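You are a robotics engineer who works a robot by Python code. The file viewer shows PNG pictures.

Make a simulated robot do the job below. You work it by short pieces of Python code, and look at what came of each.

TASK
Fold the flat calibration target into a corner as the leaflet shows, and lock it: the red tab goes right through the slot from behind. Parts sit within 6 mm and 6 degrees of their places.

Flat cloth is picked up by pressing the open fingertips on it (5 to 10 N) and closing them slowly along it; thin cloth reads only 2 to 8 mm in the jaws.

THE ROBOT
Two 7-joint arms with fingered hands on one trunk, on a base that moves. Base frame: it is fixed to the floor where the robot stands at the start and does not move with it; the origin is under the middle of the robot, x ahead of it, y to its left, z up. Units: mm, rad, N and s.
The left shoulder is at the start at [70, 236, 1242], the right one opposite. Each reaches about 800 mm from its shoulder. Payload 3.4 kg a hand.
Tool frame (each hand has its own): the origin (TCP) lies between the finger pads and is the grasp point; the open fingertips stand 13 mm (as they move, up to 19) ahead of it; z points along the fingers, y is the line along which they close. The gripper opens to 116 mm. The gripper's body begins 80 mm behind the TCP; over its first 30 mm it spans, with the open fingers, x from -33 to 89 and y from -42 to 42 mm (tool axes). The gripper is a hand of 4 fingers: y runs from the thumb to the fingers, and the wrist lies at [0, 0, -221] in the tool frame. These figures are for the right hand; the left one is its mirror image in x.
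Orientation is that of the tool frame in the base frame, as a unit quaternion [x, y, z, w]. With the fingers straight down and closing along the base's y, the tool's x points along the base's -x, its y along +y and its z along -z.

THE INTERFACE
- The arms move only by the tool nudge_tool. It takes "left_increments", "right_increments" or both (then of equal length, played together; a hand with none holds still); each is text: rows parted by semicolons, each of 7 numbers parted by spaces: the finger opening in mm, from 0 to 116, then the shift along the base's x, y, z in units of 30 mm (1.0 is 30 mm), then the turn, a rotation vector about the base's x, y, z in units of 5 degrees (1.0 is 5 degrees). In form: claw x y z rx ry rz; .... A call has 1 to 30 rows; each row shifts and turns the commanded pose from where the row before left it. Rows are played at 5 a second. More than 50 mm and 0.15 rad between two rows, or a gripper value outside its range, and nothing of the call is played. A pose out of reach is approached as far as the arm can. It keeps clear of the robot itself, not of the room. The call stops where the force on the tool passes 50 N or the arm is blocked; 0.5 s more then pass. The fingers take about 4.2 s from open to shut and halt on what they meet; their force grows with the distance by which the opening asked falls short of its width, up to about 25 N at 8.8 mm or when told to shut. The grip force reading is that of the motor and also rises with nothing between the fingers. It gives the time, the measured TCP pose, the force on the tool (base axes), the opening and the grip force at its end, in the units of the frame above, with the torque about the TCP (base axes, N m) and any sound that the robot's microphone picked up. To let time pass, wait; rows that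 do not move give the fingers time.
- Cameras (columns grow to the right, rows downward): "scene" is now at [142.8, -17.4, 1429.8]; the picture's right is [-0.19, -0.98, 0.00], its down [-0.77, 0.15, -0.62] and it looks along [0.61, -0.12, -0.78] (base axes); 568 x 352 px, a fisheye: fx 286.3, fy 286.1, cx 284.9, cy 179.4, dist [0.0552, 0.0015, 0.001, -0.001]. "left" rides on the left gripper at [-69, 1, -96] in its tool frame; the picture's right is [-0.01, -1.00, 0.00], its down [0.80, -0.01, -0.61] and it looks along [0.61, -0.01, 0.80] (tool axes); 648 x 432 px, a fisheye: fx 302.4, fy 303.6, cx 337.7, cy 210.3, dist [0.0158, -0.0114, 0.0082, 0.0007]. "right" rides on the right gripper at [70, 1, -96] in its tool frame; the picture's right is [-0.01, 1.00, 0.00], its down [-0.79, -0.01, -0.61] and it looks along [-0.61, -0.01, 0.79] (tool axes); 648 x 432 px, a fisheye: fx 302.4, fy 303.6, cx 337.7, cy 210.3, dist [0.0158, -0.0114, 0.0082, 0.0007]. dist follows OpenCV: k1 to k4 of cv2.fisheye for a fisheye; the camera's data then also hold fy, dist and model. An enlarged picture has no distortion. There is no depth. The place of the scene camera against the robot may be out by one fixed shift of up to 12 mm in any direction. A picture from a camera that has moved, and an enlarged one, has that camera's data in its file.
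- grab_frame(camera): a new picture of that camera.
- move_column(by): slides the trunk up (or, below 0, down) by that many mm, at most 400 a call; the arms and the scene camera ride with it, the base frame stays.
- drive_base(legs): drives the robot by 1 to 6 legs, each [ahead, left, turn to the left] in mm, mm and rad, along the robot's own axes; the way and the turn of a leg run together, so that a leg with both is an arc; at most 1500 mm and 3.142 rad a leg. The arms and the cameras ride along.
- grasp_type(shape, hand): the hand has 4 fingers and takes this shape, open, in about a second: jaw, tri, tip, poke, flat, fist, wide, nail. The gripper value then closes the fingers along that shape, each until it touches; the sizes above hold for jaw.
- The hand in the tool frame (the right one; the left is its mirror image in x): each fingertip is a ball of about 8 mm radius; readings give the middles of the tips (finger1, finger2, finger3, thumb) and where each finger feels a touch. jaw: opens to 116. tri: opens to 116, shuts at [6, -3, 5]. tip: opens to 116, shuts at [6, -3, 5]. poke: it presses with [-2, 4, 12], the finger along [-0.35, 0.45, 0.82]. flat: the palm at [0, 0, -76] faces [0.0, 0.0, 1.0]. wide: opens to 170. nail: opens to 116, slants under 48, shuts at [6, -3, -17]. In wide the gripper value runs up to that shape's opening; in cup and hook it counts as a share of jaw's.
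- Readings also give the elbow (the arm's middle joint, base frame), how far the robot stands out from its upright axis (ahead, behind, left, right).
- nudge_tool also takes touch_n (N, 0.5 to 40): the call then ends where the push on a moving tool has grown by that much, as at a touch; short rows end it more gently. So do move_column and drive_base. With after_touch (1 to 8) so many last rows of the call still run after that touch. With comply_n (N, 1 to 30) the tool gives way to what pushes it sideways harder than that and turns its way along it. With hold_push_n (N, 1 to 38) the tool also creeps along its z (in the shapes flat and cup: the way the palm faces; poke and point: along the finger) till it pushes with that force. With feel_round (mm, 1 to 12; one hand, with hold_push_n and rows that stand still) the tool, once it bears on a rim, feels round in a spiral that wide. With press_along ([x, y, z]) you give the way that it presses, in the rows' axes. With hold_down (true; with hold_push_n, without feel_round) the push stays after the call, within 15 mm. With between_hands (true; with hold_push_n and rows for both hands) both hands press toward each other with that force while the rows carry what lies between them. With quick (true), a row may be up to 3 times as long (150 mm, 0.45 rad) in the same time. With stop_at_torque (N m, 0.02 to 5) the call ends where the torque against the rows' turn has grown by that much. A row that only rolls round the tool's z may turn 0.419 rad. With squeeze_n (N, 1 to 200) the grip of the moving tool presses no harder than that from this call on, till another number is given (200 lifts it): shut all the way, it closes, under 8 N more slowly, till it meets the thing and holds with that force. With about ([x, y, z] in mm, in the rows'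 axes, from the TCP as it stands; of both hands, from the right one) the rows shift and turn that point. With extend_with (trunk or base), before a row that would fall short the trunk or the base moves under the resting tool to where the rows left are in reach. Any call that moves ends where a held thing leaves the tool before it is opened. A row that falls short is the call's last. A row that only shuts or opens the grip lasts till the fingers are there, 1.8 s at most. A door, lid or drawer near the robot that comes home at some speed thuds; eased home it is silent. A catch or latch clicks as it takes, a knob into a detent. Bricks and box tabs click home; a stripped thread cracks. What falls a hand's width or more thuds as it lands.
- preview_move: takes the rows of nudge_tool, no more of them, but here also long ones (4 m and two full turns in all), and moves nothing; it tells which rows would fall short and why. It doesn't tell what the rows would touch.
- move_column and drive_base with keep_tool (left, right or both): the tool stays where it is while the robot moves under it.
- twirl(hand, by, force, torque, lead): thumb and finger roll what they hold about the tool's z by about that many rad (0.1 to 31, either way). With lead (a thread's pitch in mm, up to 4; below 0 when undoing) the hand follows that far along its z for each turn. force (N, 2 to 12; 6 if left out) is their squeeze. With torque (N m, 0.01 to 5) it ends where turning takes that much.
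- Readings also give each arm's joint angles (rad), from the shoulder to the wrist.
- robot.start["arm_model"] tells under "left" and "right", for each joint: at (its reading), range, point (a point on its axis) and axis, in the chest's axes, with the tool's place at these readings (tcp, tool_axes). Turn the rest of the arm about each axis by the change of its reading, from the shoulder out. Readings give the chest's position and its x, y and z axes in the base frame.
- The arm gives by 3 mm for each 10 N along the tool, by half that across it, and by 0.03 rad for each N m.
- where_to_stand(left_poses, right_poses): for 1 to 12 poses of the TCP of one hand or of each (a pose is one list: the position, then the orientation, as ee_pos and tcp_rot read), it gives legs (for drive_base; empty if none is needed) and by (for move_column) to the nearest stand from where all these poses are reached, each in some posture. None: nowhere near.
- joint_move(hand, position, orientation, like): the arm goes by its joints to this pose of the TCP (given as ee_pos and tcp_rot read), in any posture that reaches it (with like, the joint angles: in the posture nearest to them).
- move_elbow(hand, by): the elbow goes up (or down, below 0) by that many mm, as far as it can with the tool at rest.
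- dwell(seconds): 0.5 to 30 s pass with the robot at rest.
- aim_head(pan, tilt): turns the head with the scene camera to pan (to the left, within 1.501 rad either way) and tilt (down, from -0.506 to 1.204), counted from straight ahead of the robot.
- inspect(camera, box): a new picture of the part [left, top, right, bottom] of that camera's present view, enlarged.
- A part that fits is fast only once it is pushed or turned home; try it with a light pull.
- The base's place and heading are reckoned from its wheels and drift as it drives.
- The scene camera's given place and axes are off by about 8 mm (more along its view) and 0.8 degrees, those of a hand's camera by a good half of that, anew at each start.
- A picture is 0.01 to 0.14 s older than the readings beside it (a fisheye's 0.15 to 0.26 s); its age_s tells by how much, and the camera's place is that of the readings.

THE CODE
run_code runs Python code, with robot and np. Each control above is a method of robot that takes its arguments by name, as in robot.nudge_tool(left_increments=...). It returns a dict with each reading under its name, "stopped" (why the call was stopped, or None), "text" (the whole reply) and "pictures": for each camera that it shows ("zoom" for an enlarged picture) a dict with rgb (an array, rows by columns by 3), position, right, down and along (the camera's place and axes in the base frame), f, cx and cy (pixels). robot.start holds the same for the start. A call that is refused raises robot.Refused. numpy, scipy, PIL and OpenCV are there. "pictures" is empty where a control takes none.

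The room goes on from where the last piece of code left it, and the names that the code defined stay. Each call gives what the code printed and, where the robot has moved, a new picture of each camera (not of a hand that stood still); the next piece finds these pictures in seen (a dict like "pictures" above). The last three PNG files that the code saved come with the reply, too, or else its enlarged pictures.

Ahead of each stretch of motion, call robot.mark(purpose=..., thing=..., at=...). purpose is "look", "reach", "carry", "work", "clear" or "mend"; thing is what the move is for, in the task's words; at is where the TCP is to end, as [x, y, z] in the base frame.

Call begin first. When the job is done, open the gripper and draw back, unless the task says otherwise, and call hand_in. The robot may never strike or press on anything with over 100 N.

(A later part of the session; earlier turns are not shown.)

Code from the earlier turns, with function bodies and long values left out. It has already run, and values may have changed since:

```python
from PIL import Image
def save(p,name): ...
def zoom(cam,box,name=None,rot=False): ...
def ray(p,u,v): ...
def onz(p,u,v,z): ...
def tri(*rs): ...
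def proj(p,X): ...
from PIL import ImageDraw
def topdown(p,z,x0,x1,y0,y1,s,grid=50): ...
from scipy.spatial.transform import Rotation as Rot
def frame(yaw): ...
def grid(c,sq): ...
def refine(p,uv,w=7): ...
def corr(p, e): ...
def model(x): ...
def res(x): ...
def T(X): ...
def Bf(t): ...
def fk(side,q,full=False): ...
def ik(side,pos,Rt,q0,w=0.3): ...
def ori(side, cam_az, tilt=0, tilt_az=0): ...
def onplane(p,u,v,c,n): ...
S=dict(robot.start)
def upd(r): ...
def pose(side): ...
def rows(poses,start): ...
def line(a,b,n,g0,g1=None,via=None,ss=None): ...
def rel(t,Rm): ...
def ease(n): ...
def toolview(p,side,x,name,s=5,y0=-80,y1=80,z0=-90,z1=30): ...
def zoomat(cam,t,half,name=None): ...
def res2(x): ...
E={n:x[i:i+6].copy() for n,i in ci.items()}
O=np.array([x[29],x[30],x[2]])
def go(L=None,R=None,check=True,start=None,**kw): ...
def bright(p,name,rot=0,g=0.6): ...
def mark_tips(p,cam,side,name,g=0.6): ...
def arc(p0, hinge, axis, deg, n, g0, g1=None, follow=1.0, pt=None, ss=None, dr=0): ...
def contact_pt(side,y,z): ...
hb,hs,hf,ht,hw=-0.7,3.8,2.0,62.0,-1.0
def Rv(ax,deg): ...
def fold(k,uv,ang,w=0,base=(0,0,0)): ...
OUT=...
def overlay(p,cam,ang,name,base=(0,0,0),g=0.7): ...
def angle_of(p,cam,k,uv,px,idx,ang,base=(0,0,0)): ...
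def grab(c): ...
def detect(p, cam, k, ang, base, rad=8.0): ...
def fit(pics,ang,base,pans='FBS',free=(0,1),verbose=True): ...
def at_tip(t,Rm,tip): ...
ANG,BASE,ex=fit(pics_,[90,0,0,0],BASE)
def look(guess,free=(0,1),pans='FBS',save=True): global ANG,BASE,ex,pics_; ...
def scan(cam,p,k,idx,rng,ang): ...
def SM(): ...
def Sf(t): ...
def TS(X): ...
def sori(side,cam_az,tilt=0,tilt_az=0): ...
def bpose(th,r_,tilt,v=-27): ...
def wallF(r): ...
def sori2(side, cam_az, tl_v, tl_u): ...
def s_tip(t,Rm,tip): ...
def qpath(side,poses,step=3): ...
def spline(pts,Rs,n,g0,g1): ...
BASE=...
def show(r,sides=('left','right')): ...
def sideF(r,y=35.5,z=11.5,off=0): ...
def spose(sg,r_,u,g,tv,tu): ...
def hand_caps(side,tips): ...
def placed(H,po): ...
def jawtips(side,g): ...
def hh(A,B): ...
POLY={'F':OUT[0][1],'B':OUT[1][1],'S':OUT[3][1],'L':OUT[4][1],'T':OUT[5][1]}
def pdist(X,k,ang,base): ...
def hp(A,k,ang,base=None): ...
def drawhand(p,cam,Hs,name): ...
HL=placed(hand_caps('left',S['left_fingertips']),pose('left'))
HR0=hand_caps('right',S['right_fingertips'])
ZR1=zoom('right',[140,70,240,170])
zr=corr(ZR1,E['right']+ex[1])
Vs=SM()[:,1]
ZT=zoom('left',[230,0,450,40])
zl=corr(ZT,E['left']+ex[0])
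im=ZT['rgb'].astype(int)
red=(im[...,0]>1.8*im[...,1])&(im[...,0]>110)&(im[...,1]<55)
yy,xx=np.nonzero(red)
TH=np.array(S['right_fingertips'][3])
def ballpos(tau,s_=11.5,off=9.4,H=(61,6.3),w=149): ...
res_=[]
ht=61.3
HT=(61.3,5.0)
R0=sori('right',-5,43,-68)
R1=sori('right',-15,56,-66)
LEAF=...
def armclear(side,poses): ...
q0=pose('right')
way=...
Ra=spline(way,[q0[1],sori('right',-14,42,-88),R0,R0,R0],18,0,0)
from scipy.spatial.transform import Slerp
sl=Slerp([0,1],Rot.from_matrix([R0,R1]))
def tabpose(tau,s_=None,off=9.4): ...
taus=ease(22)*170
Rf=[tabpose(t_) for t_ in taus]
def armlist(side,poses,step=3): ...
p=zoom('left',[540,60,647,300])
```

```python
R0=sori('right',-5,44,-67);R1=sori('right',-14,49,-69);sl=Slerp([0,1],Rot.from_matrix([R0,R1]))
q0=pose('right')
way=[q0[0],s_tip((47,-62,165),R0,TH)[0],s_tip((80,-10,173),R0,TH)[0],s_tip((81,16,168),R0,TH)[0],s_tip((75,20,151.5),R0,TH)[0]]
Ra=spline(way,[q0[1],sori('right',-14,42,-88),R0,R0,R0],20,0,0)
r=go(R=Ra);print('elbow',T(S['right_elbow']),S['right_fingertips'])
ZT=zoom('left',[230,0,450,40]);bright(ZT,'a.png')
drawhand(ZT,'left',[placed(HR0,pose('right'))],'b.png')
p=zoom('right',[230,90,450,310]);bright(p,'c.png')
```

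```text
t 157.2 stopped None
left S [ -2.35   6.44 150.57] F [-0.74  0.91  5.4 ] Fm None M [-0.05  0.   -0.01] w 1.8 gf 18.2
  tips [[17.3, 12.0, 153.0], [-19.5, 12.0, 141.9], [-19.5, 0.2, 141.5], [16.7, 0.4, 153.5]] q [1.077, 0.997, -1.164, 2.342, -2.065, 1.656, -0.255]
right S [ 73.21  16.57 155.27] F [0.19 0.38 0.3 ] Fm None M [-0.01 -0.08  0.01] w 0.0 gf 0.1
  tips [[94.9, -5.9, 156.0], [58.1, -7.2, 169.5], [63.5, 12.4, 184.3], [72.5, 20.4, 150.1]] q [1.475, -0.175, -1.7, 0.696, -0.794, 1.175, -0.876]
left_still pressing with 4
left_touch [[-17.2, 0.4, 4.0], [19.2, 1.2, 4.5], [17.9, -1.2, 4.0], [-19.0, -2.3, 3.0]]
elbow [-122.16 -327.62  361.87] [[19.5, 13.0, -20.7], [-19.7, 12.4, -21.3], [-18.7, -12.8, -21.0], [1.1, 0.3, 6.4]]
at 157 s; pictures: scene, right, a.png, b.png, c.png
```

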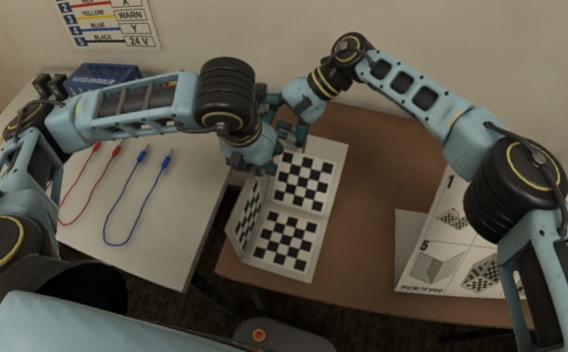

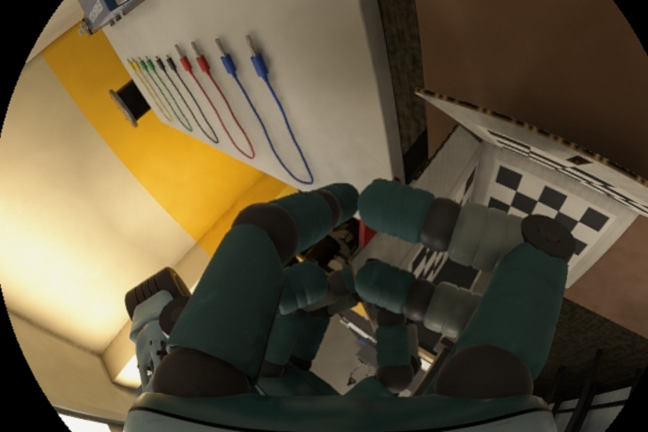

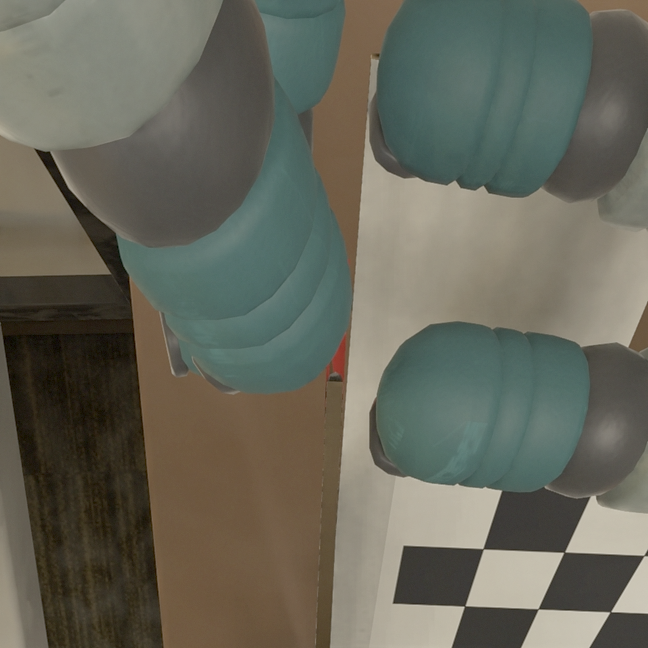

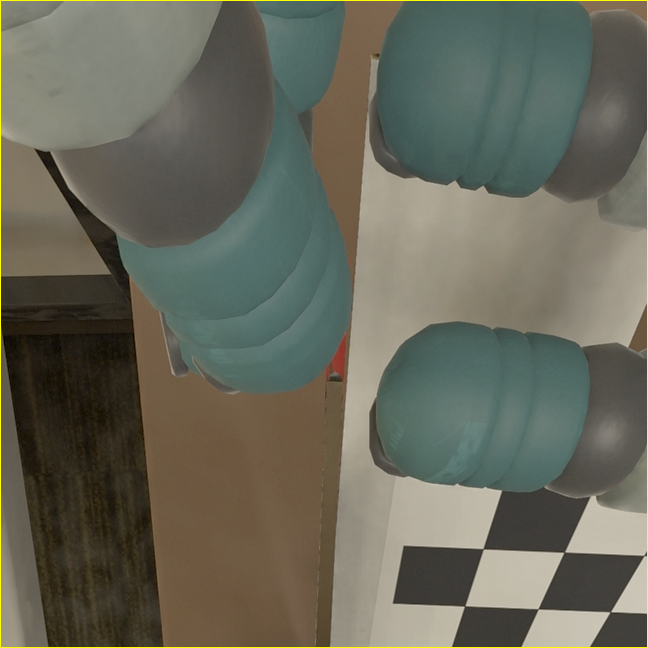

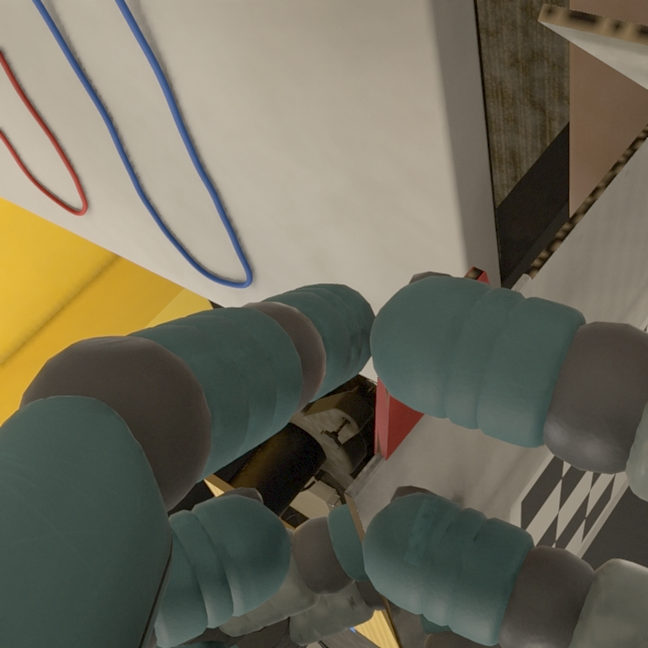

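```python
TH=np.array(S['right_fingertips'][3]);HR0=hand_caps('right',S['right_fingertips'])
def balls(p,cam,side,name,extra=np.zeros(6),ang=None):
    pc=corr(p,E[cam]+extra);pp,Rm=pose(side)
    im=Image.fromarray((255*(p['rgb']/255.)**0.6).astype(np.uint8));d=ImageDraw.Draw(im)
    for f in S[side+'_fingertips']:
        X=pp+Rm@np.array(f);e=X-pc['position'];e/=np.linalg.norm(e);a=np.cross(e,[0.3,0.2,1]);a/=np.linalg.norm(a);b=np.cross(e,a);th=np.linspace(0,2*np.pi,30)
        d.line([tuple(q) for q in proj(pc,X+8*(np.cos(th)[:,None]*a+np.sin(th)[:,None]*b))],fill='yellow')
    if ang is not None:
        for k,pl_ in OUT:
            pl_=np.array(pl_+[pl_[0]],float);pts_=np.concatenate([np.linspace(a,b,10) for a,b in zip(pl_[:-1],pl_[1:])])
            X=fold(k,pts_,ang,base=BASE,w=-1);X=X[(X-pc['position'])@pc['along']>5]
            if len(X)>1:d.line([tuple(q) for q in proj(pc,X)],fill='cyan')
    im.save(name)
look(ANG,save=False)
balls(ZT,'left','right','a.png',ex[0],ANG);balls(p,'right','right','b.png',ex[1],ANG)
print([TS(pose('right')[0]+pose('right')[1]@np.array(f)) for f in S['right_fingertips']])
```

```text
[('left', 'F', 3), ('left', 'B', 12), ('right', 'F', 5), ('right', 'B', 2), ('scene', 'F', 16), ('scene', 'B', 16), ('scene', 'S', 16)] 
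ang [47.57 89.12  0.    0.  ] base [ -1.24 -12.24  -4.09] rms 0.49 
 [[ 0.6  -0.25 -0.9   0.05  0.01  0.14]
 [ 0.17 -0.41  0.74  0.    0.17 -0.  ]
 [-0.23  0.06 -0.15  0.05 -0.07 -0.02]]
[array([ 94.51,  -5.92, 155.99]), array([ 57.72,  -7.24, 169.47]), array([ 63.11,  12.42, 184.32]), array([ 72.04,  20.44, 150.11])]
at 157 s; pictures: a.png, b.png
```

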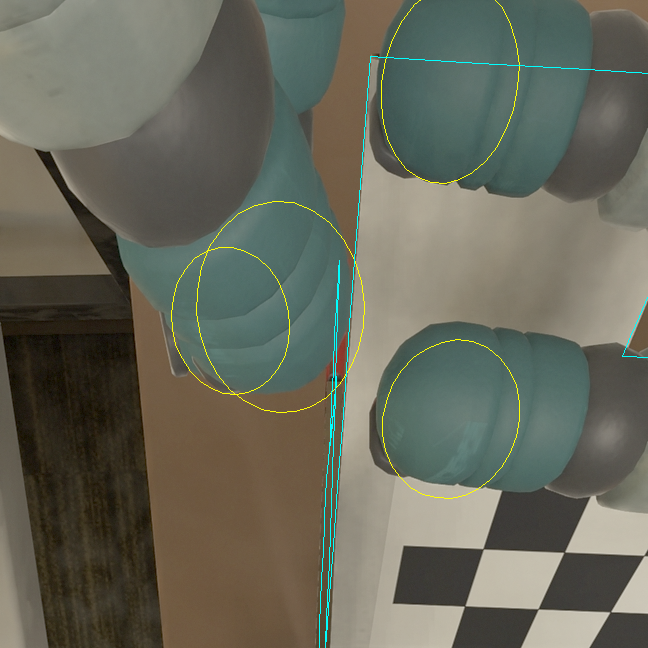

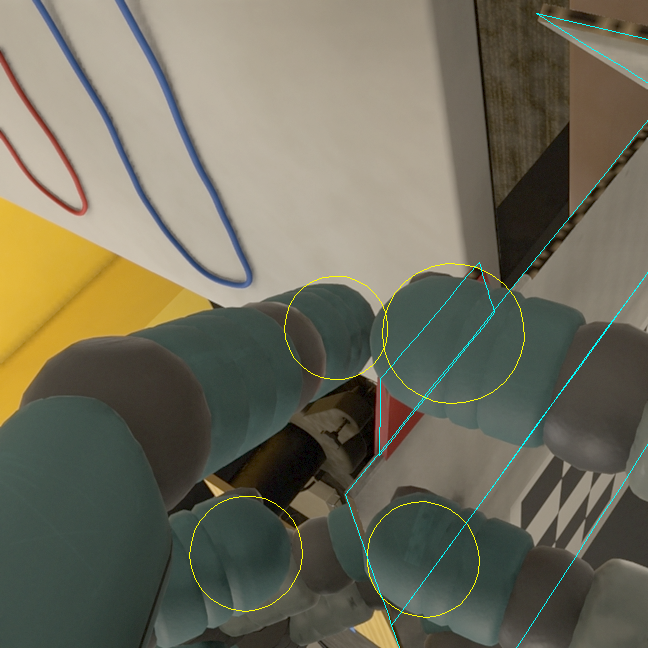

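```python
HT=(60.4,5.6);HL=placed(hand_caps('left',S['left_fingertips']),pose('left'))
def tabpose(tau,s_=None,off=9.2,w=150.5):
    if s_ is None: s_=np.interp(tau,[0,60,120],[12,11,10.5])
    return s_tip(ballpos(tau,s_,off,HT,w),sl(np.clip((tau-30)/130,0,1)).as_matrix(),TH)+(0,)
taus=np.linspace(0,150,19);Rf=[tabpose(0,off=12)]+[tabpose(t_) for t_ in taus]
for po,tau in list(zip(Rf[1:],taus))[::3]+[(tabpose(172),172)]:
    A=placed(HR0,po);an=[ANG[0],89.3,0,tau];print(TS(po[0]+po[1]@TH).round(),hh(A,HL),hp(A,'B',an),hp(A,'L',an))
armlist('right',Rf+[tabpose(172)],10)
robot.mark(purpose='work',thing='fold the red tab',at=tabpose(168)[0].tolist())
r=go(R=Rf+[Rf[-1]]*3,touch_n=9);print('elbow',T(S['right_elbow']),S['right_fingertips'])
ZT=zoom('left',[260,0,480,40]);bright(ZT,'a.png')
p=zoom('right',[200,90,420,310]);bright(p,'b.png')
```

```text
[ 72.  15. 150.] (np.float64(27.1), 'dist1', 'dist3') (np.float64(16.1), 'prox0') (np.float64(4.4), 'dist3')
[ 75.   9. 150.] (np.float64(30.3), 'dist1', 'dist3') (np.float64(14.4), 'prox0') (np.float64(3.8), 'dist3')
[ 75.   3. 150.] (np.float64(30.8), 'dist1', 'dist3') (np.float64(15.0), 'prox0') (np.float64(3.5), 'dist3')
[ 72.  -3. 150.] (np.float64(29.1), 'dist1', 'dist3') (np.float64(17.6), 'prox0') (np.float64(3.7), 'dist3')
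[ 68.  -7. 150.] (np.float64(25.4), 'dist1', 'dist3') (np.float64(21.7), 'prox0') (np.float64(4.1), 'dist3')
[ 62.  -8. 150.] (np.float64(20.3), 'dist1', 'dist3') (np.float64(26.7), 'prox0') (np.float64(4.6), 'dist3')
[ 56.  -8. 150.] (np.float64(14.2), 'dist1', 'dist3') (np.float64(31.9), 'prox0') (np.float64(4.0), 'dist3')
[ 51.  -5. 150.] (np.float64(8.9), 'dist1', 'dist3') (np.float64(35.7), 'prox0') (np.float64(1.3), 'dist3')
0 axis to leaflet 100.0 elbow [-122. -326.  358.] wrist [ 123. -149.  315.] [ 1.47 -0.19 -1.69  0.65 -0.79  1.2  -0.9 ]
10 axis to leaflet 83.0 elbow [-118. -357.  357.] wrist [ 121. -174.  310.] [ 1.46 -0.07 -1.69  0.79 -0.77  1.16 -0.85]
20 axis to leaflet 70.0 elbow [-119. -391.  354.] wrist [  99. -185.  301.] [ 1.46  0.05 -1.7   1.02 -0.76  1.04 -0.71]
t 161.5 stopped stopped in row 19 (right hand): the force on the tool changed by as much as was asked; the commanded pose now lies on the row's line, as far along as the tool got
left S [ -3.8    4.81 150.17] F [-4.81 -2.31  0.5 ] Fm None M [ 0.03 -0.03 -0.21] w 1.8 gf 18.7
  tips [[14.8, 9.8, 152.4], [-20.6, 10.8, 140.1], [-21.0, -0.4, 142.4], [14.7, -3.0, 152.8]] q [1.077, 0.997, -1.164, 2.347, -2.061, 1.656, -0.255]
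right S [ 67.44 -15.17 157.07] F [5.3  3.01 1.  ] Fm None M [ 0.03 -0.04 -0.07] w 0.0 gf 0.1
  tips [[86.7, -39.7, 155.0], [51.2, -38.0, 171.6], [59.8, -19.7, 186.7], [66.7, -11.0, 152.1]] q [1.464, 0.038, -1.691, 0.977, -0.778, 1.065, -0.747]
left_still pressing with 4
left_touch [[-17.5, -1.0, 2.9], [19.6, 1.8, 4.1], [17.9, 0.1, 3.7], [-19.5, -3.4, 3.4]]
right_touch [None, None, None, [-5.7, -1.5, 9.5]]
elbow [-114.8  -388.2   356.97] [[19.5, 13.0, -20.7], [-19.7, 12.4, -21.3], [-18.7, -12.8, -21.0], [1.1, 0.3, 6.4]]
at 162 s; pictures: scene, right, a.png, b.png
```

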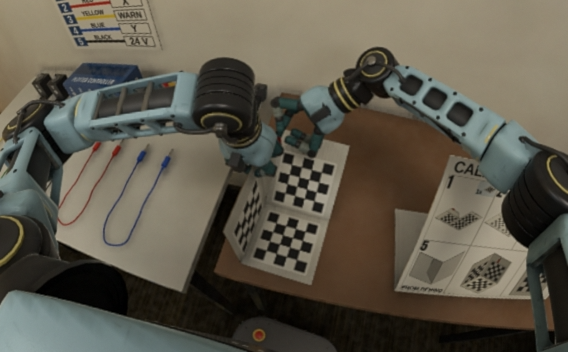

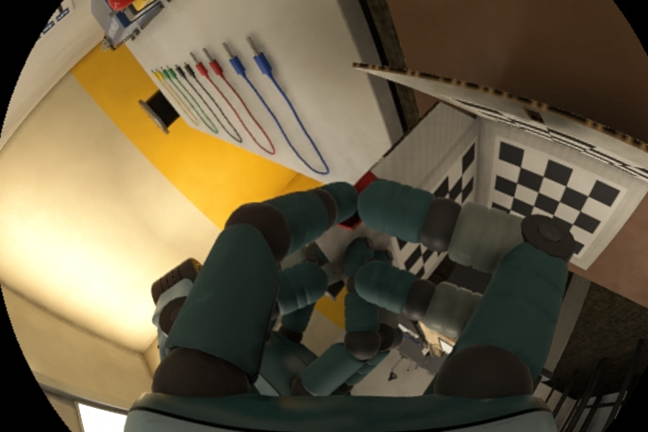

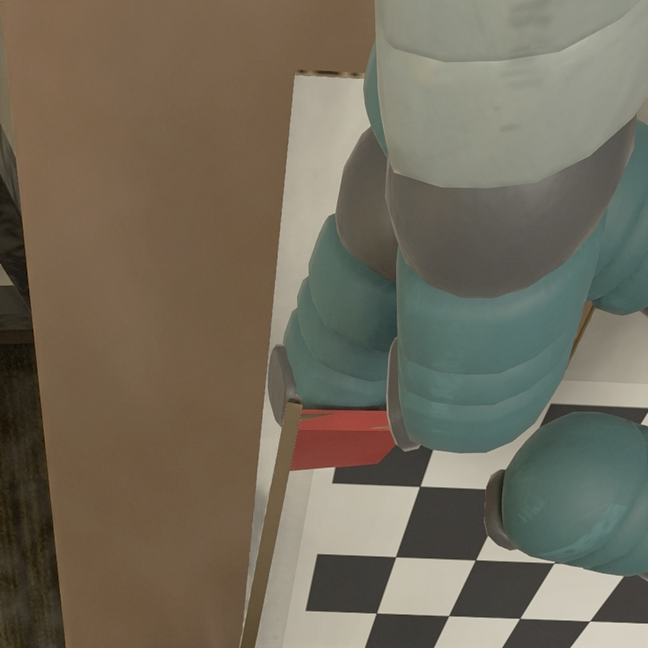

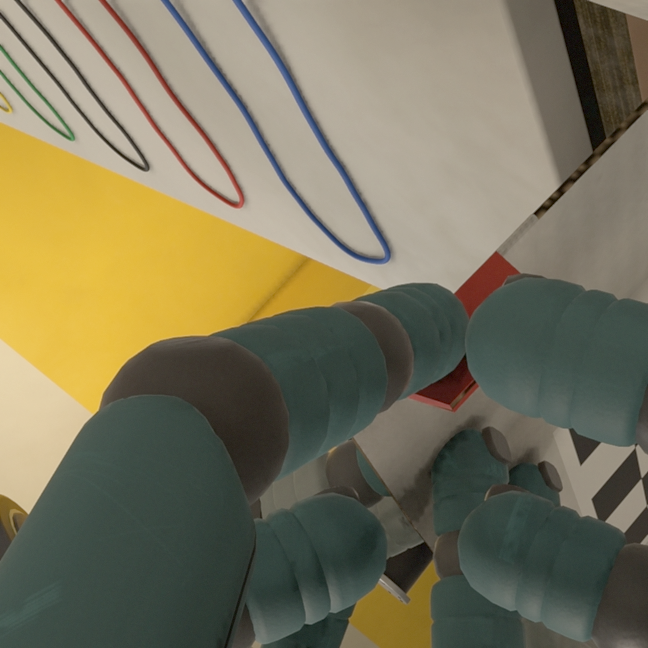

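```python
def refit_scene(guess=None):
    global BASE
    p=zoom('scene',[165,125,345,290]);best=(0,)
    for du in(-8,0,8):
        for dv in(-8,0,8):
            for dy in(-8,-4,0,4):
                b=BASE+np.array([du,dv,dy]);n_=len(detect(p,'scene','F',ANG,b,rad=6))
                if n_>best[0]:best=(n_,b)
    print(best);BASE=best[1]
refit_scene();look(ANG,save=False)
def flap_tab(p,e,flap_px,tab_px,wf=169,wt=(160.6,158)):
    zl=corr(p,E['left']+e)
    f=[TS(onz(zl,*q,O[2]+wf)) for q in flap_px];t=[TS(onz(zl,*q,O[2]+w_)) for q,w_ in zip(tab_px,wt)]
    af=-np.degrees(np.arctan2(*(f[1]-f[0])[1::-1]));at=-np.degrees(np.arctan2(*(t[1]-t[0])[1::-1]))
    print('flap',f,af,'tab',t,at,'rel',at-af);return af,at-af
af,at=flap_tab(ZT,ex[0],[(248,647),(295,404)],[(302,414),(386,416)])
ANG[2],ANG[3]=af,at
balls(ZT,'left','right','a.png',ex[0],ANG);show(r)
```

```text
(16, array([ -9.24, -20.24,  -4.09]))
[('left', 'F', 3), ('left', 'B', 11), ('right', 'F', 13), ('right', 'S', 2), ('scene', 'F', 16), ('scene', 'B', 16)] 
ang [47.59 85.67  0.    0.  ] base [ -3.73 -18.46  -4.45] rms 0.58 
 [[ 1.71  0.01 -0.64  0.03  0.09  0.17]
 [-1.23 -1.33  1.33 -0.14 -0.09 -0.2 ]
 [ 0.41  0.19 -0.67 -0.06  0.26  0.1 ]]
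flap [array([ 32.65,   7.2 , 169.  ]), array([ 60.4 ,   3.01, 169.  ])] 8.600644333814513 tab [array([ 61.22,   1.16, 160.6 ]), array([ 61.98, -10.32, 158.  ])] 86.22439845316522 rel 77.6237541193507
t 161.5 stopped stopped in row 19 (right hand): the force on the tool changed by as much as was asked; the commanded pose now lies on the row's line, as far along as the tool got
left S [ -1.84  11.17 150.17] F [-4.79 -2.34  0.5 ] Fm None M [ 0.03 -0.03 -0.21] w 1.8 gf 18.7
  tips [[16.8, 16.3, 152.4], [-18.7, 17.1, 140.1], [-19.0, 5.8, 142.4], [16.7, 3.5, 152.8]] q [1.077, 0.997, -1.164, 2.347, -2.061, 1.656, -0.255]
right S [ 69.53  -8.35 157.07] F [5.28 3.05 1.  ] Fm None M [ 0.03 -0.04 -0.07] w 0.0 gf 0.1
  tips [[88.9, -32.8, 155.0], [53.4, -31.3, 171.6], [61.9, -12.9, 186.7], [68.7, -4.2, 152.1]] q [1.464, 0.038, -1.691, 0.977, -0.778, 1.065, -0.747]
left_still pressing with 4
left_touch [[-17.5, -1.0, 2.9], [19.6, 1.8, 4.1], [17.9, 0.1, 3.7], [-19.5, -3.4, 3.4]]
right_touch [None, None, None, [-5.7, -1.5, 9.5]]
at 162 s; pictures: a.png
```

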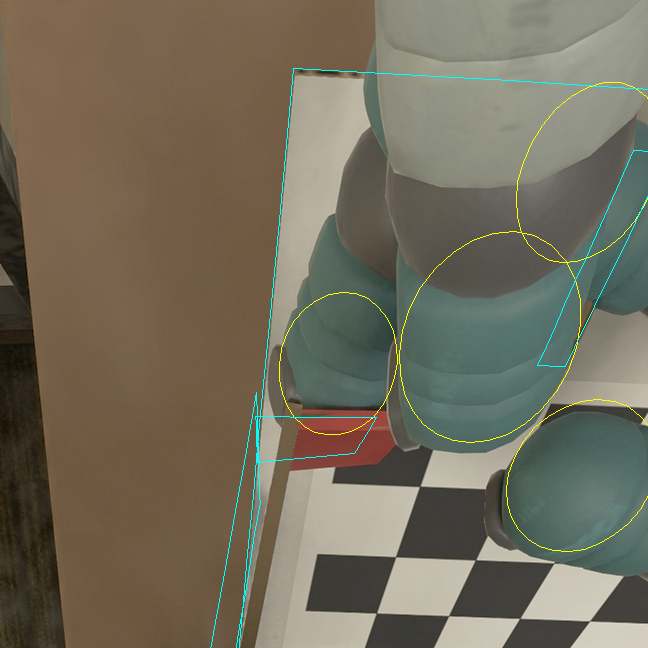

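```python
q0=pose('right');M=SM()
Rr=[(q0[0]+M@np.array(d),q0[1],0) for d in [(2,0,0),(4,-1,-0.3),(5,-2.5,-0.6),(5.5,-4,-1),(5.5,-4,-1)]]
r=go(R=Rr)
r=upd(robot.nudge_tool(left_increments='; '.join(['0 0 0 0 0 0 0']*5),hold_push_n=9,press_along=[0,0,-1],hold_down=True,squeeze_n=25));show(r)
ZT=zoom('left',[260,0,480,40]);bright(ZT,'a.png')
look([ANG[0],87,0,0],save=False);balls(ZT,'left','right','b.png',ex[0]);show(r)
```

```text
t 162.7 stopped None
left S [ -0.81  11.86 148.57] F [-2.37 -0.21  4.1 ] Fm None M [-0.    0.03 -0.1 ] w 1.8 gf 18.0
  tips [[17.6, 17.8, 149.8], [-17.7, 17.8, 138.5], [-17.9, 6.5, 140.8], [18.5, 3.8, 151.8]] q [1.075, 0.998, -1.164, 2.344, -2.063, 1.653, -0.258]
right S [ 72.89 -10.34 154.47] F [ 2.43  1.82 -0.2 ] Fm None M [ 0.    0.   -0.04] w 0.0 gf 0.0
  tips [[92.4, -34.7, 152.3], [57.0, -33.3, 169.2], [65.6, -14.9, 184.1], [70.9, -7.4, 148.6]] q [1.456, 0.021, -1.684, 0.927, -0.77, 1.103, -0.771]
left_still pressing with 4
left_touch [[-17.9, -0.2, 3.2], [18.8, 2.5, 3.6], [18.9, 0.0, 4.5], [-18.5, -3.8, 3.7]]
right_touch [None, None, None, [-6.8, 0.9, 9.3]]
t 164.0 stopped None
left S [ -1.87  11.27 149.77] F [-2.37  1.28  9.6 ] Fm [-1.61  0.34  7.56] M [-0.02  0.1  -0.07] w 2.2 gf 24.8
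  tips [[17.4, 16.4, 151.5], [-18.8, 16.2, 139.9], [-19.0, 5.8, 142.0], [15.6, 5.1, 152.7]] q [1.073, 0.997, -1.166, 2.342, -2.068, 1.655, -0.255]
right S [ 72.99 -10.62 154.77] F [0.68 0.77 0.3 ] Fm [1.15 0.73 0.  ] M [ 0.03 -0.02  0.04] w 0.0 gf 0.1
  tips [[92.5, -34.9, 152.7], [57.2, -33.6, 169.5], [65.6, -15.1, 184.4], [71.6, -9.1, 149.9]] q [1.456, 0.019, -1.684, 0.92, -0.77, 1.107, -0.775]
left_still pressing with 9
left_touch [[-17.6, 0.3, 3.1], [18.8, 2.5, 3.6], [17.5, -0.2, 4.0], [-19.0, -1.6, 2.3]]
right_touch [None, None, None, [-6.5, 2.3, 8.7]]
[('left', 'F', 3), ('left', 'B', 13), ('right', 'F', 12), ('right', 'S', 4), ('scene', 'F', 16), ('scene', 'B', 16), ('scene', 'S', 16)] 
ang [47.33 84.56  0.    0.  ] base [ -4.19 -23.61  -5.46] rms 0.45 
 [[ 0.46 -0.07 -0.31  0.07 -0.03  0.05]
 [-0.47 -0.04 -0.37 -0.06  0.02 -0.12]
 [-0.49  0.21 -0.65  0.07 -0.09 -0.01]]
t 164.0 stopped None
left S [ -2.1   16.41 149.77] F [-2.39  1.24  9.6 ] Fm [-1.61  0.31  7.56] M [-0.03  0.1  -0.07] w 2.2 gf 24.8
  tips [[17.1, 21.9, 151.5], [-19.1, 21.0, 139.9], [-19.1, 10.7, 142.0], [15.4, 10.6, 152.7]] q [1.073, 0.997, -1.166, 2.342, -2.068, 1.655, -0.255]
right S [ 73.14  -4.16 154.77] F [0.67 0.78 0.3 ] Fm [1.14 0.75 0.  ] M [ 0.03 -0.02  0.04] w 0.0 gf 0.1
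  tips [[93.1, -28.1, 152.7], [57.7, -27.4, 169.5], [65.9, -8.8, 184.4], [71.7, -2.6, 149.9]] q [1.456, 0.019, -1.684, 0.92, -0.77, 1.107, -0.775]
left_still pressing with 9
left_touch [[-17.6, 0.3, 3.1], [18.8, 2.5, 3.6], [17.5, -0.2, 4.0], [-19.0, -1.6, 2.3]]
right_touch [None, None, None, [-6.5, 2.3, 8.7]]
at 164 s; pictures: scene, right, a.png, b.png
```

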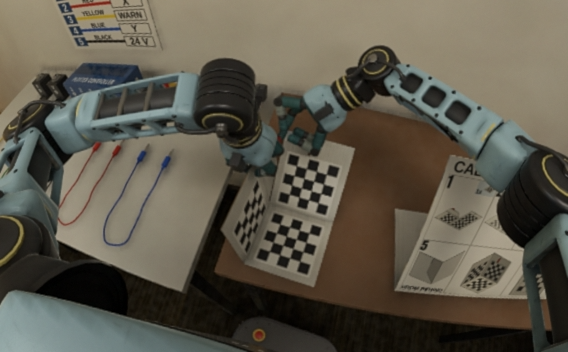

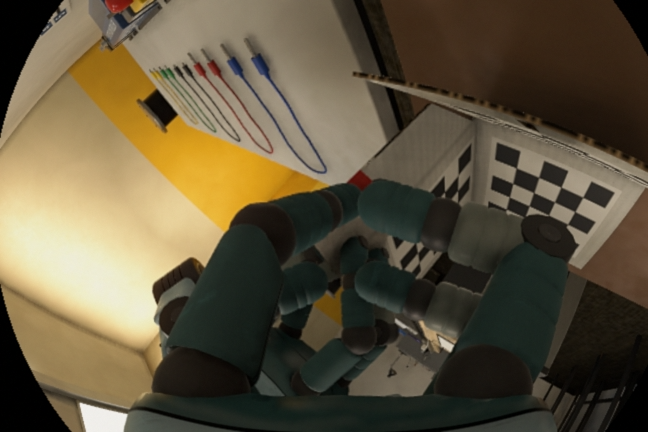

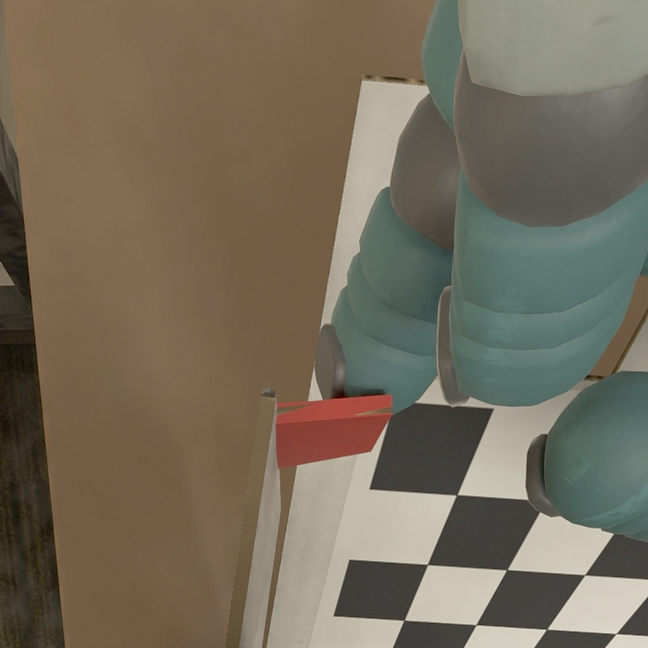

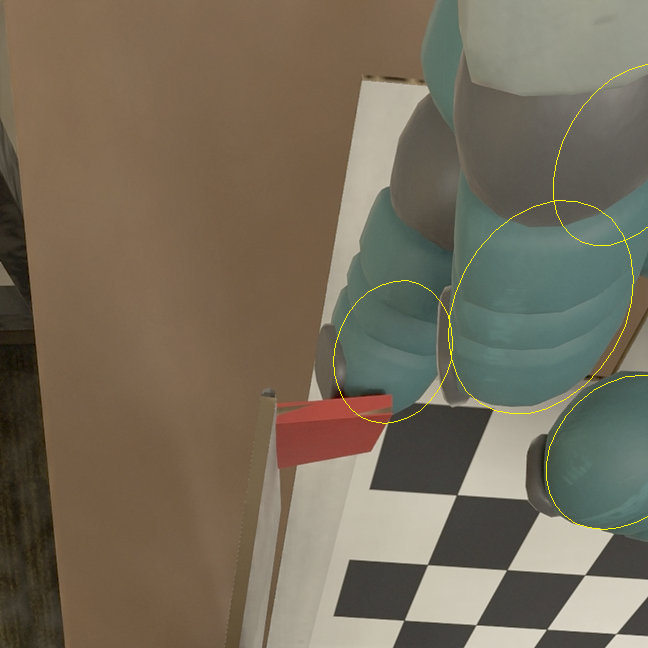

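```python
af,at=flap_tab(ZT,ex[0],[(232,647),(268,393)],[(278,413),(391,405)],wt=(160.6,157))
zl=corr(ZT,E['left']+ex[0]);Hh=TS(onz(zl,274,413,O[2]+160.6));Bc=TS(onz(zl,393,353,O[2]+150));print(Hh,Bc,TS(pose('right')[0]+pose('right')[1]@TH),S['right_fingertips'])
q0=pose('right');M=SM()
d0=Bc[:2]-Hh[:2];t0=np.radians(af+at);print('s',d0@[np.cos(t0),-np.sin(t0)],'off',d0@[np.sin(t0),np.cos(t0)])
s0=d0@[np.cos(t0),-np.sin(t0)];o0=d0@[np.sin(t0),np.cos(t0)]
Rr=[]
for tau in np.linspace(af+at,140,11)[1:]:
    d=ballpos(tau,np.interp(tau,[af+at,140],[s0,10.5]),o0,(0,0),0)-np.r_[d0,0]
    Rr.append((q0[0]+M@d,q0[1],0))
print(d)
r=go(R=Rr+[Rr[-1]]*2,touch_n=8)
ZT=zoom('left',[260,0,480,40]);bright(ZT,'a.png')
look([ANG[0],ANG[1],0,0],save=False);balls(ZT,'left','right','b.png',ex[0])
```

```text
flap [array([ 32.98,  17.67, 169.  ]), array([ 61.66,  15.32, 169.  ])] 4.681470139546656 tab [array([ 61.57,  13.34, 160.6 ]), array([ 64.2 ,  -1.83, 157.  ])] 80.17820619516526 rel 75.4967360556186
[ 61.54  13.86 160.6 ] [ 72.    -2.71 150.  ] [ 72.2   -0.03 149.84] [[19.5, 13.0, -20.7], [-19.7, 12.4, -21.3], [-18.7, -12.8, -21.0], [0.7, 2.3, 4.7]]
s 18.106125300207164 off 7.482821364378512
[-13.7    4.08   0.  ]
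t 167.0 stopped None
left S [ -2.31  18.68 148.47] F [-1.15  1.06  9.8 ] Fm [-0.77  1.72  9.46] M [-0.03  0.04  0.  ] w 1.1 gf 24.8
  tips [[16.3, 24.8, 150.8], [-19.3, 23.3, 138.6], [-19.3, 12.9, 140.7], [17.2, 13.9, 151.2]] q [1.072, 0.998, -1.166, 2.344, -2.068, 1.653, -0.251]
right S [ 59.9   -1.33 155.87] F [ 0.68 -1.24 -0.1 ] Fm [ 0.75 -0.96  0.19] M [0.01 0.01 0.01] w 0.0 gf 0.1
  tips [[79.9, -25.3, 153.8], [44.5, -24.6, 170.6], [52.6, -6.0, 185.5], [59.0, 2.2, 151.3]] q [1.463, 0.051, -1.693, 1.014, -0.784, 1.058, -0.731]
left_still pressing with 9
left_touch [[-18.0, 0.7, 2.9], [19.0, 0.5, 4.5], [17.7, -1.4, 3.9], [-19.2, -1.8, 4.1]]
right_touch [None, None, None, [-7.4, -3.2, 12.7]]
[('left', 'F', 3), ('left', 'B', 8), ('right', 'F', 14), ('right', 'B', 2), ('right', 'S', 5), ('scene', 'F', 16), ('scene', 'B', 16), ('scene', 'S', 16)] 
ang [47.33 84.15  0.    0.  ] base [ -3.83 -24.72  -5.72] rms 0.51 
 [[-0.01 -0.14 -1.13  0.02 -0.    0.01]
 [ 0.38 -0.3   0.2   0.08  0.   -0.19]
 [-0.11  0.13 -0.43  0.06 -0.09 -0.01]]
at 167 s; pictures: scene, right, a.png, b.png
```

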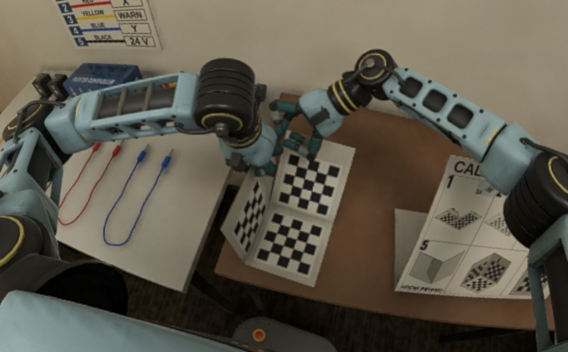

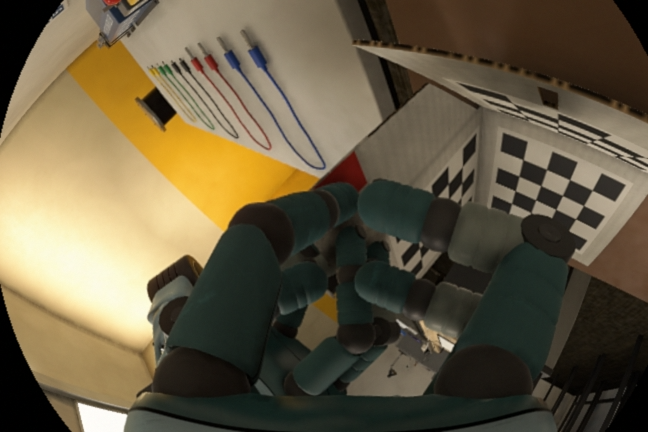

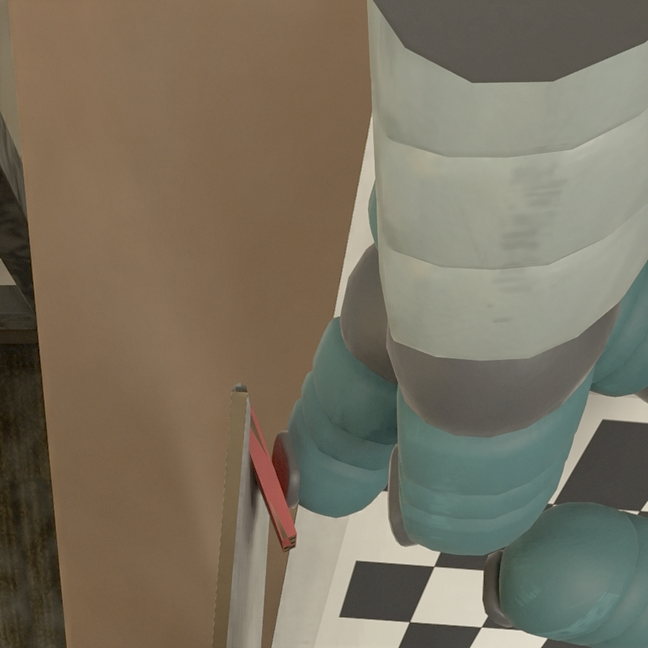

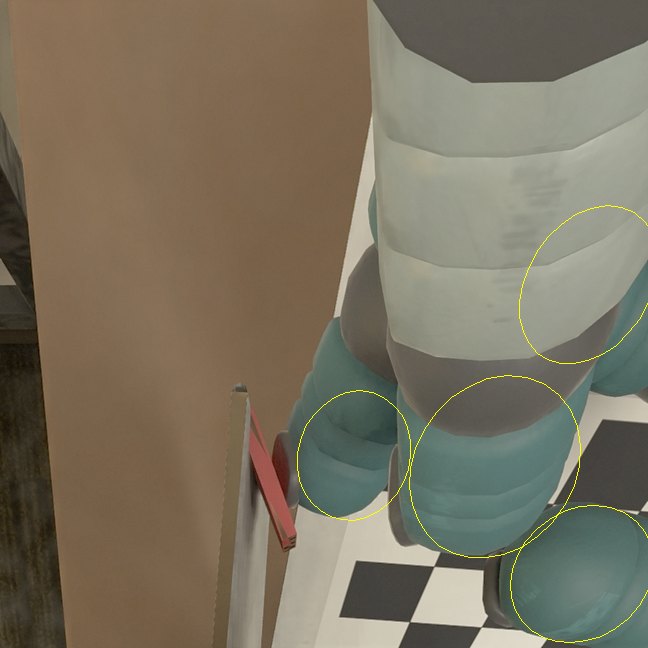

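```python
af,at=flap_tab(ZT,ex[0],[(220,647),(239,389)],[(252,425),(290,545)],wt=(160.6,157))
q0=pose('right');M=SM()
robot.mark(purpose='clear',thing='red tab',at=(q0[0]+M@np.array([24,-5,3])).tolist())
Rr=spline([q0[0]+M@np.array(d,float) for d in [(0,0,0),(6,-4,0),(15,-6,1),(24,-6,3)]],[q0[1]]*4,8,0,0)
r=go(R=Rr+[Rr[-1]]*3)
ZT=zoom('left',[260,0,480,40]);bright(ZT,'a.png')
look([ANG[0],ANG[1],0,0],save=False)
```

```text
flap [array([ 32.52,  21.14, 169.  ]), array([ 61.5 ,  20.89, 169.  ])] 0.48246716410828533 tab [array([ 59.71,  18.71, 160.6 ]), array([ 46.21,  11.97, 157.  ])] 153.47103339560607 rel 152.9885662314978
t 169.5 stopped None
left S [ -2.66  19.48 148.47] F [0.3  1.18 9.1 ] Fm [-0.08  1.18  9.63] M [-0.04  0.05 -0.01] w 1.1 gf 25.5
  tips [[16.0, 25.6, 150.8], [-19.7, 24.1, 138.6], [-19.6, 13.7, 140.7], [17.0, 13.4, 151.1]] q [1.072, 0.998, -1.166, 2.344, -2.068, 1.653, -0.253]
right S [ 83.53  -3.98 156.97] F [0.93 0.36 0.1 ] Fm [ 0.1  -0.01  0.43] M [ 0.01 -0.03 -0.03] w 0.0 gf 0.0
  tips [[103.6, -27.9, 154.9], [68.2, -27.3, 171.7], [76.3, -8.6, 186.6], [82.6, -0.5, 152.4]] q [1.452, -0.014, -1.669, 0.836, -0.766, 1.152, -0.805]
left_still pressing with 9
left_touch [[-18.4, 0.4, 3.0], [19.3, 1.3, 3.9], [18.1, -1.0, 3.8], [-18.7, -1.8, 3.7]]
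[('left', 'F', 3), ('left', 'B', 16), ('right', 'F', 10), ('right', 'S', 4), ('scene', 'F', 16), ('scene', 'B', 16), ('scene', 'S', 16)] 
ang [47.38 84.01  0.    0.  ] base [ -3.66 -25.16  -6.01] rms 0.47 
 [[ 0.02 -0.13 -0.99  0.05 -0.03 -0.  ]
 [ 0.23  0.24  0.   -0.01  0.12 -0.  ]
 [-0.31 -0.01 -0.27  0.06 -0.11  0.03]]
at 170 s; pictures: scene, right, a.png
```

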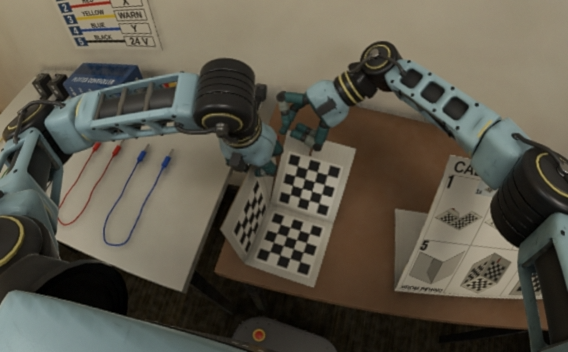

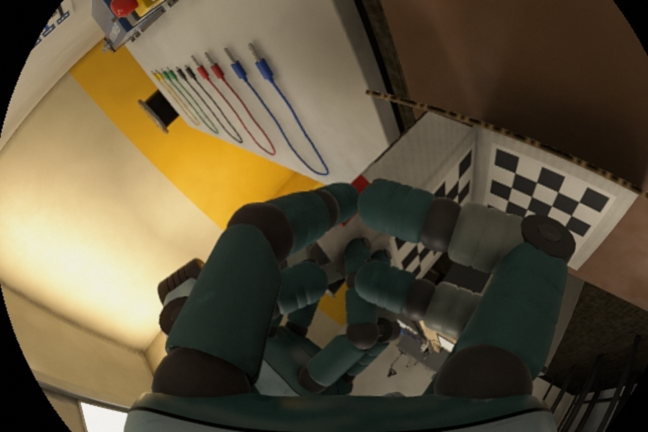

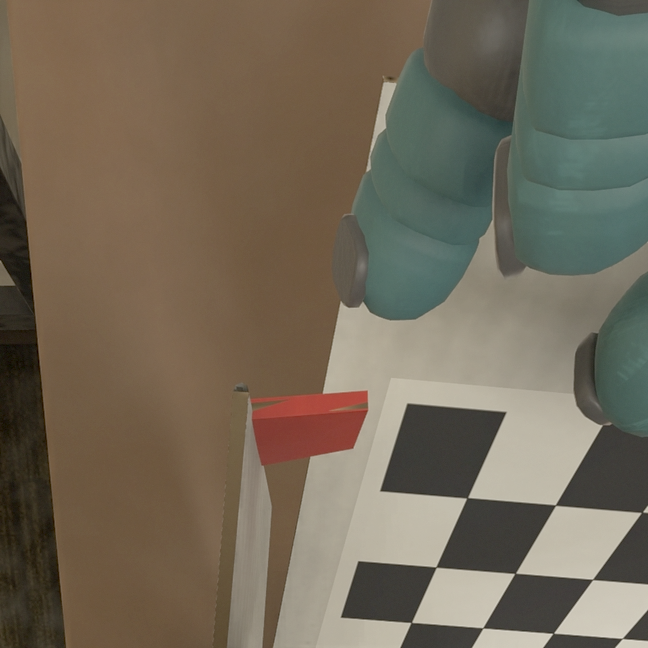

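```python
af,at=flap_tab(ZT,ex[0],[(221,647),(241,390)],[(252,409),(367,400)],wt=(160.6,157))
q0=pose('right');M=SM()
robot.mark(purpose='work',thing='fold the red tab',at=(q0[0]+M@np.array([-28,13,-3])).tolist())
Rr=spline([q0[0]+M@np.array(d,float) for d in [(0,0,0),(-9,4,-1),(-17,4.5,-2),(-24,7,-2),(-27,13,-2)]],[q0[1]]*5,12,0,0)
A=placed(HR0,Rr[-1]);HL=placed(hand_caps('left',S['left_fingertips']),pose('left'));print(hh(A,HL))
r=go(R=Rr+[Rr[-1]]*3,touch_n=7)
ZT=zoom('left',[260,0,480,40]);bright(ZT,'a.png')
```

```text
flap [array([ 32.34,  21.31, 169.  ]), array([ 61.2 ,  21.07, 169.  ])] 0.48081975105195146 tab [array([ 61.27,  19.29, 160.6 ]), array([ 64.23,   4.05, 157.  ])] 79.0017885904979 rel 78.52096883944594
(np.float64(11.8), 'dist1', 'dist3')
t 172.7 stopped None
left S [ -3.05  20.62 148.37] F [0.12 3.58 9.1 ] Fm [-0.47  3.18  9.28] M [-0.08  0.09  0.13] w 1.0 gf 24.8
  tips [[15.5, 27.0, 150.7], [-20.1, 24.9, 138.5], [-19.9, 14.6, 140.6], [15.4, 15.7, 151.2]] q [1.072, 1.0, -1.164, 2.344, -2.068, 1.653, -0.248]
right S [ 55.61   7.26 155.87] F [ 1.15 -2.98 -0.2 ] Fm [ 1.7  -2.76  0.36] M [-0.04 -0.03  0.04] w 0.0 gf 0.0
  tips [[75.8, -16.6, 153.8], [40.3, -16.1, 170.6], [48.3, 2.6, 185.5], [53.7, 9.5, 150.2]] q [1.461, 0.037, -1.689, 1.014, -0.794, 1.051, -0.714]
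left_still pressing with 9
left_touch [[-18.7, 1.3, 3.4], [19.0, 0.7, 2.9], [17.9, -1.2, 4.1], [-18.3, -0.5, 4.2]]
right_touch [None, None, None, [2.2, 0.5, 15.0]]
at 173 s; pictures: scene, right, a.png
```

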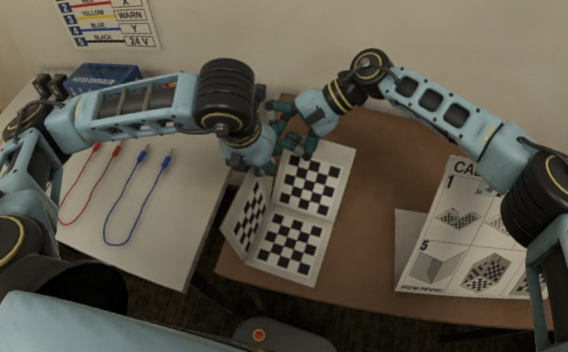

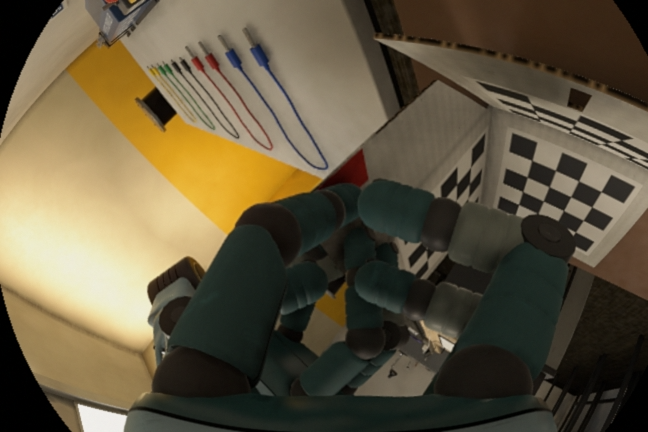

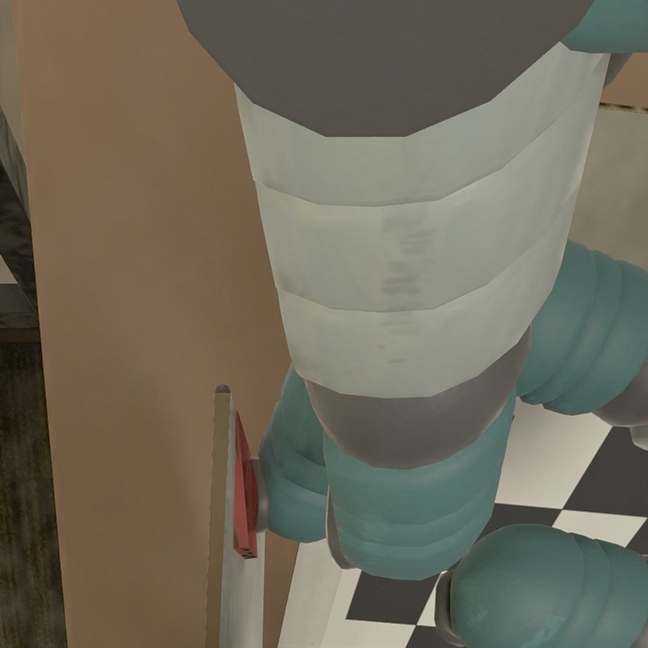

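```python
af,at=flap_tab(ZT,ex[0],[(212,647),(222,390)],[(238,425),(250,555)],wt=(160.6,157))
q0=pose('right');p0=pose('left');M=SM();Us,Vs=M[:,0],M[:,1]
RB=sori2('right',-90,-8,10)
g=(Sf((96,-105,172)),RB)
Rr=spline([q0[0],q0[0]+M@np.array([5,-10,1.]),q0[0]+M@np.array([20,-25,6.]),Sf((90,-60,173)),g[0]],[q0[1],q0[1],q0[1],sori('right',-50,30,-62),RB],24,0,0)
HS=Sf((0,hs,hw))
Lr=[p0+(0,)]*8+arc(p0,HS,Us,-10,12,0,follow=1.5,dr=1.0);Lr+=[Lr[-1]]*4
HL0=hand_caps('left',S['left_fingertips'])
for i in range(1,24,3):
    A=placed(HR0,Rr[i]);print(hh(A,placed(HL0,Lr[i])),hp(A,'B',ANG))
print([hp(placed(HL0,Lr[-1]),'B',[a,74,0,0])[0] for a in range(76,96,3)])
armlist('right',Rr,6)
robot.mark(purpose='reach',thing='top edge of the slotted wall',at=Sf((78,-105,113)).tolist())
r=go(Lr,Rr)
r=upd(robot.grasp_type(shape='jaw',hand='right'))
ZT=zoom('left',[260,0,480,40]);bright(ZT,'a.png')
ANG[1]=74;refit_scene();look([ANG[0],74,0,0],save=False);show(r)
```

```text
flap [array([ 31.81,  24.19, 169.  ]), array([ 60.55,  25.22, 169.  ])] -2.0564402321183195 tab [array([ 58.89,  22.86, 160.6 ]), array([ 43.92,  19.67, 157.  ])] 167.97041673247023 rel 170.02685696458855
(np.float64(14.5), 'dist1', 'dist3') (np.float64(30.7), 'prox0')
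(np.float64(25.3), 'dist1', 'prox3') (np.float64(26.0), 'prox0')
(np.float64(39.5), 'dist1', 'prox3') (np.float64(24.6), 'prox0')
(np.float64(51.5), 'dist1', 'prox3') (np.float64(39.2), 'dist0')
(np.float64(69.6), 'dist1', 'prox3') (np.float64(40.4), 'dist3')
(np.float64(88.7), 'dist1', 'prox3') (np.float64(40.1), 'dist3')
(np.float64(98.1), 'dist1', 'prox3') (np.float64(38.3), 'dist3')
(np.float64(97.2), 'prox1', 'prox3') (np.float64(36.9), 'dist3')
[np.float64(28.3), np.float64(21.4), np.float64(15.7), np.float64(12.3), np.float64(11.7), np.float64(14.6), np.float64(8.1)]
0 axis to leaflet 74.0 elbow [-118. -387.  355.] wrist [ 102. -181.  305.] [ 1.46  0.04 -1.69  1.   -0.79  1.06 -0.73]
6 axis to leaflet 73.0 elbow [-118. -393.  357.] wrist [ 117. -206.  310.] [ 1.46  0.06 -1.67  0.94 -0.78  1.13 -0.78]
12 axis to leaflet 118.0 elbow [-116. -389.  402.] wrist [ 118. -200.  355.] [ 1.64  0.04 -1.84  0.96 -0.78  1.18 -0.14]
18 axis to leaflet 153.0 elbow [-120. -374.  441.] wrist [ 112. -185.  383.] [ 1.8  -0.02 -2.02  0.98 -0.79  1.25  0.51]
23 axis to leaflet 163.0 elbow [-122. -356.  448.] wrist [ 116. -174.  388.] [ 1.84 -0.09 -2.11  0.92 -0.77  1.34  0.8 ]
t 178.5 stopped None
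left S [ -2.22  46.23 142.17] F [-0.98  0.59  2.7 ] Fm None M [-0.04 -0.01  0.02] w 0.6 gf 24.7
  tips [[16.4, 52.9, 142.7], [-19.3, 48.0, 131.6], [-19.9, 38.5, 134.8], [16.9, 40.7, 146.1]] q [0.939, 1.318, -1.066, 2.365, -1.89, 1.23, -0.424]
right S [  95.33 -102.18  172.17] F [-0.22  0.02 -0.2 ] Fm None M [-0.02 -0.05  0.02] w 0.0 gf 0.0
  tips [[85.7, -124.5, 191.8], [87.2, -85.8, 197.9], [111.9, -86.6, 193.1], [94.1, -102.3, 166.1]] q [1.859, -0.079, -2.11, 0.953, -0.763, 1.319, 0.81]
left_touch [[-17.5, -0.6, 2.7], [18.7, 0.4, 3.7], [18.5, -0.3, 3.7], [-18.2, -2.3, 3.7]]
(16, array([-11.66, -25.16,  -2.01]))
[('left', 'F', 3), ('left', 'B', 16), ('right', 'F', 16), ('right', 'B', 16), ('right', 'S', 4), ('scene', 'F', 16), ('scene', 'B', 16), ('scene', 'S', 16)] 
ang [47.06 71.    0.    0.  ] base [ -3.76 -32.85  -5.76] rms 0.5 
 [[ 0.91 -0.56 -1.1   0.11 -0.    0.15]
 [ 0.04  1.48 -0.37 -0.17 -0.   -0.13]
 [-0.33  0.93 -0.56  0.14 -0.03 -0.14]]
t 179.4 stopped None
left S [ -2.51  53.98 142.07] F [0.38 0.68 3.4 ] Fm None M [-0.06  0.01  0.  ] w 0.6 gf 25.3
  tips [[16.1, 60.5, 142.6], [-19.6, 55.8, 131.5], [-20.3, 46.3, 134.7], [16.6, 48.4, 146.0]] q [0.939, 1.319, -1.066, 2.365, -1.888, 1.23, -0.424]
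right S [ 94.36 -94.97 172.07] F [-0.26  0.97 -0.8 ] Fm None M [0.01 0.03 0.03] w 114.2 gf 0.0
  tips [[30.4, -112.8, 175.4], [31.4, -75.6, 181.3], [157.4, -74.8, 158.1], [154.5, -110.8, 152.5]] q [1.857, -0.08, -2.11, 0.953, -0.763, 1.319, 0.81]
left_touch [[-18.4, -0.2, 2.9], [19.5, 1.1, 4.0], [17.9, -0.3, 4.1], [-18.1, -2.2, 3.2]]
at 179 s; pictures: scene, right, left, a.png
```

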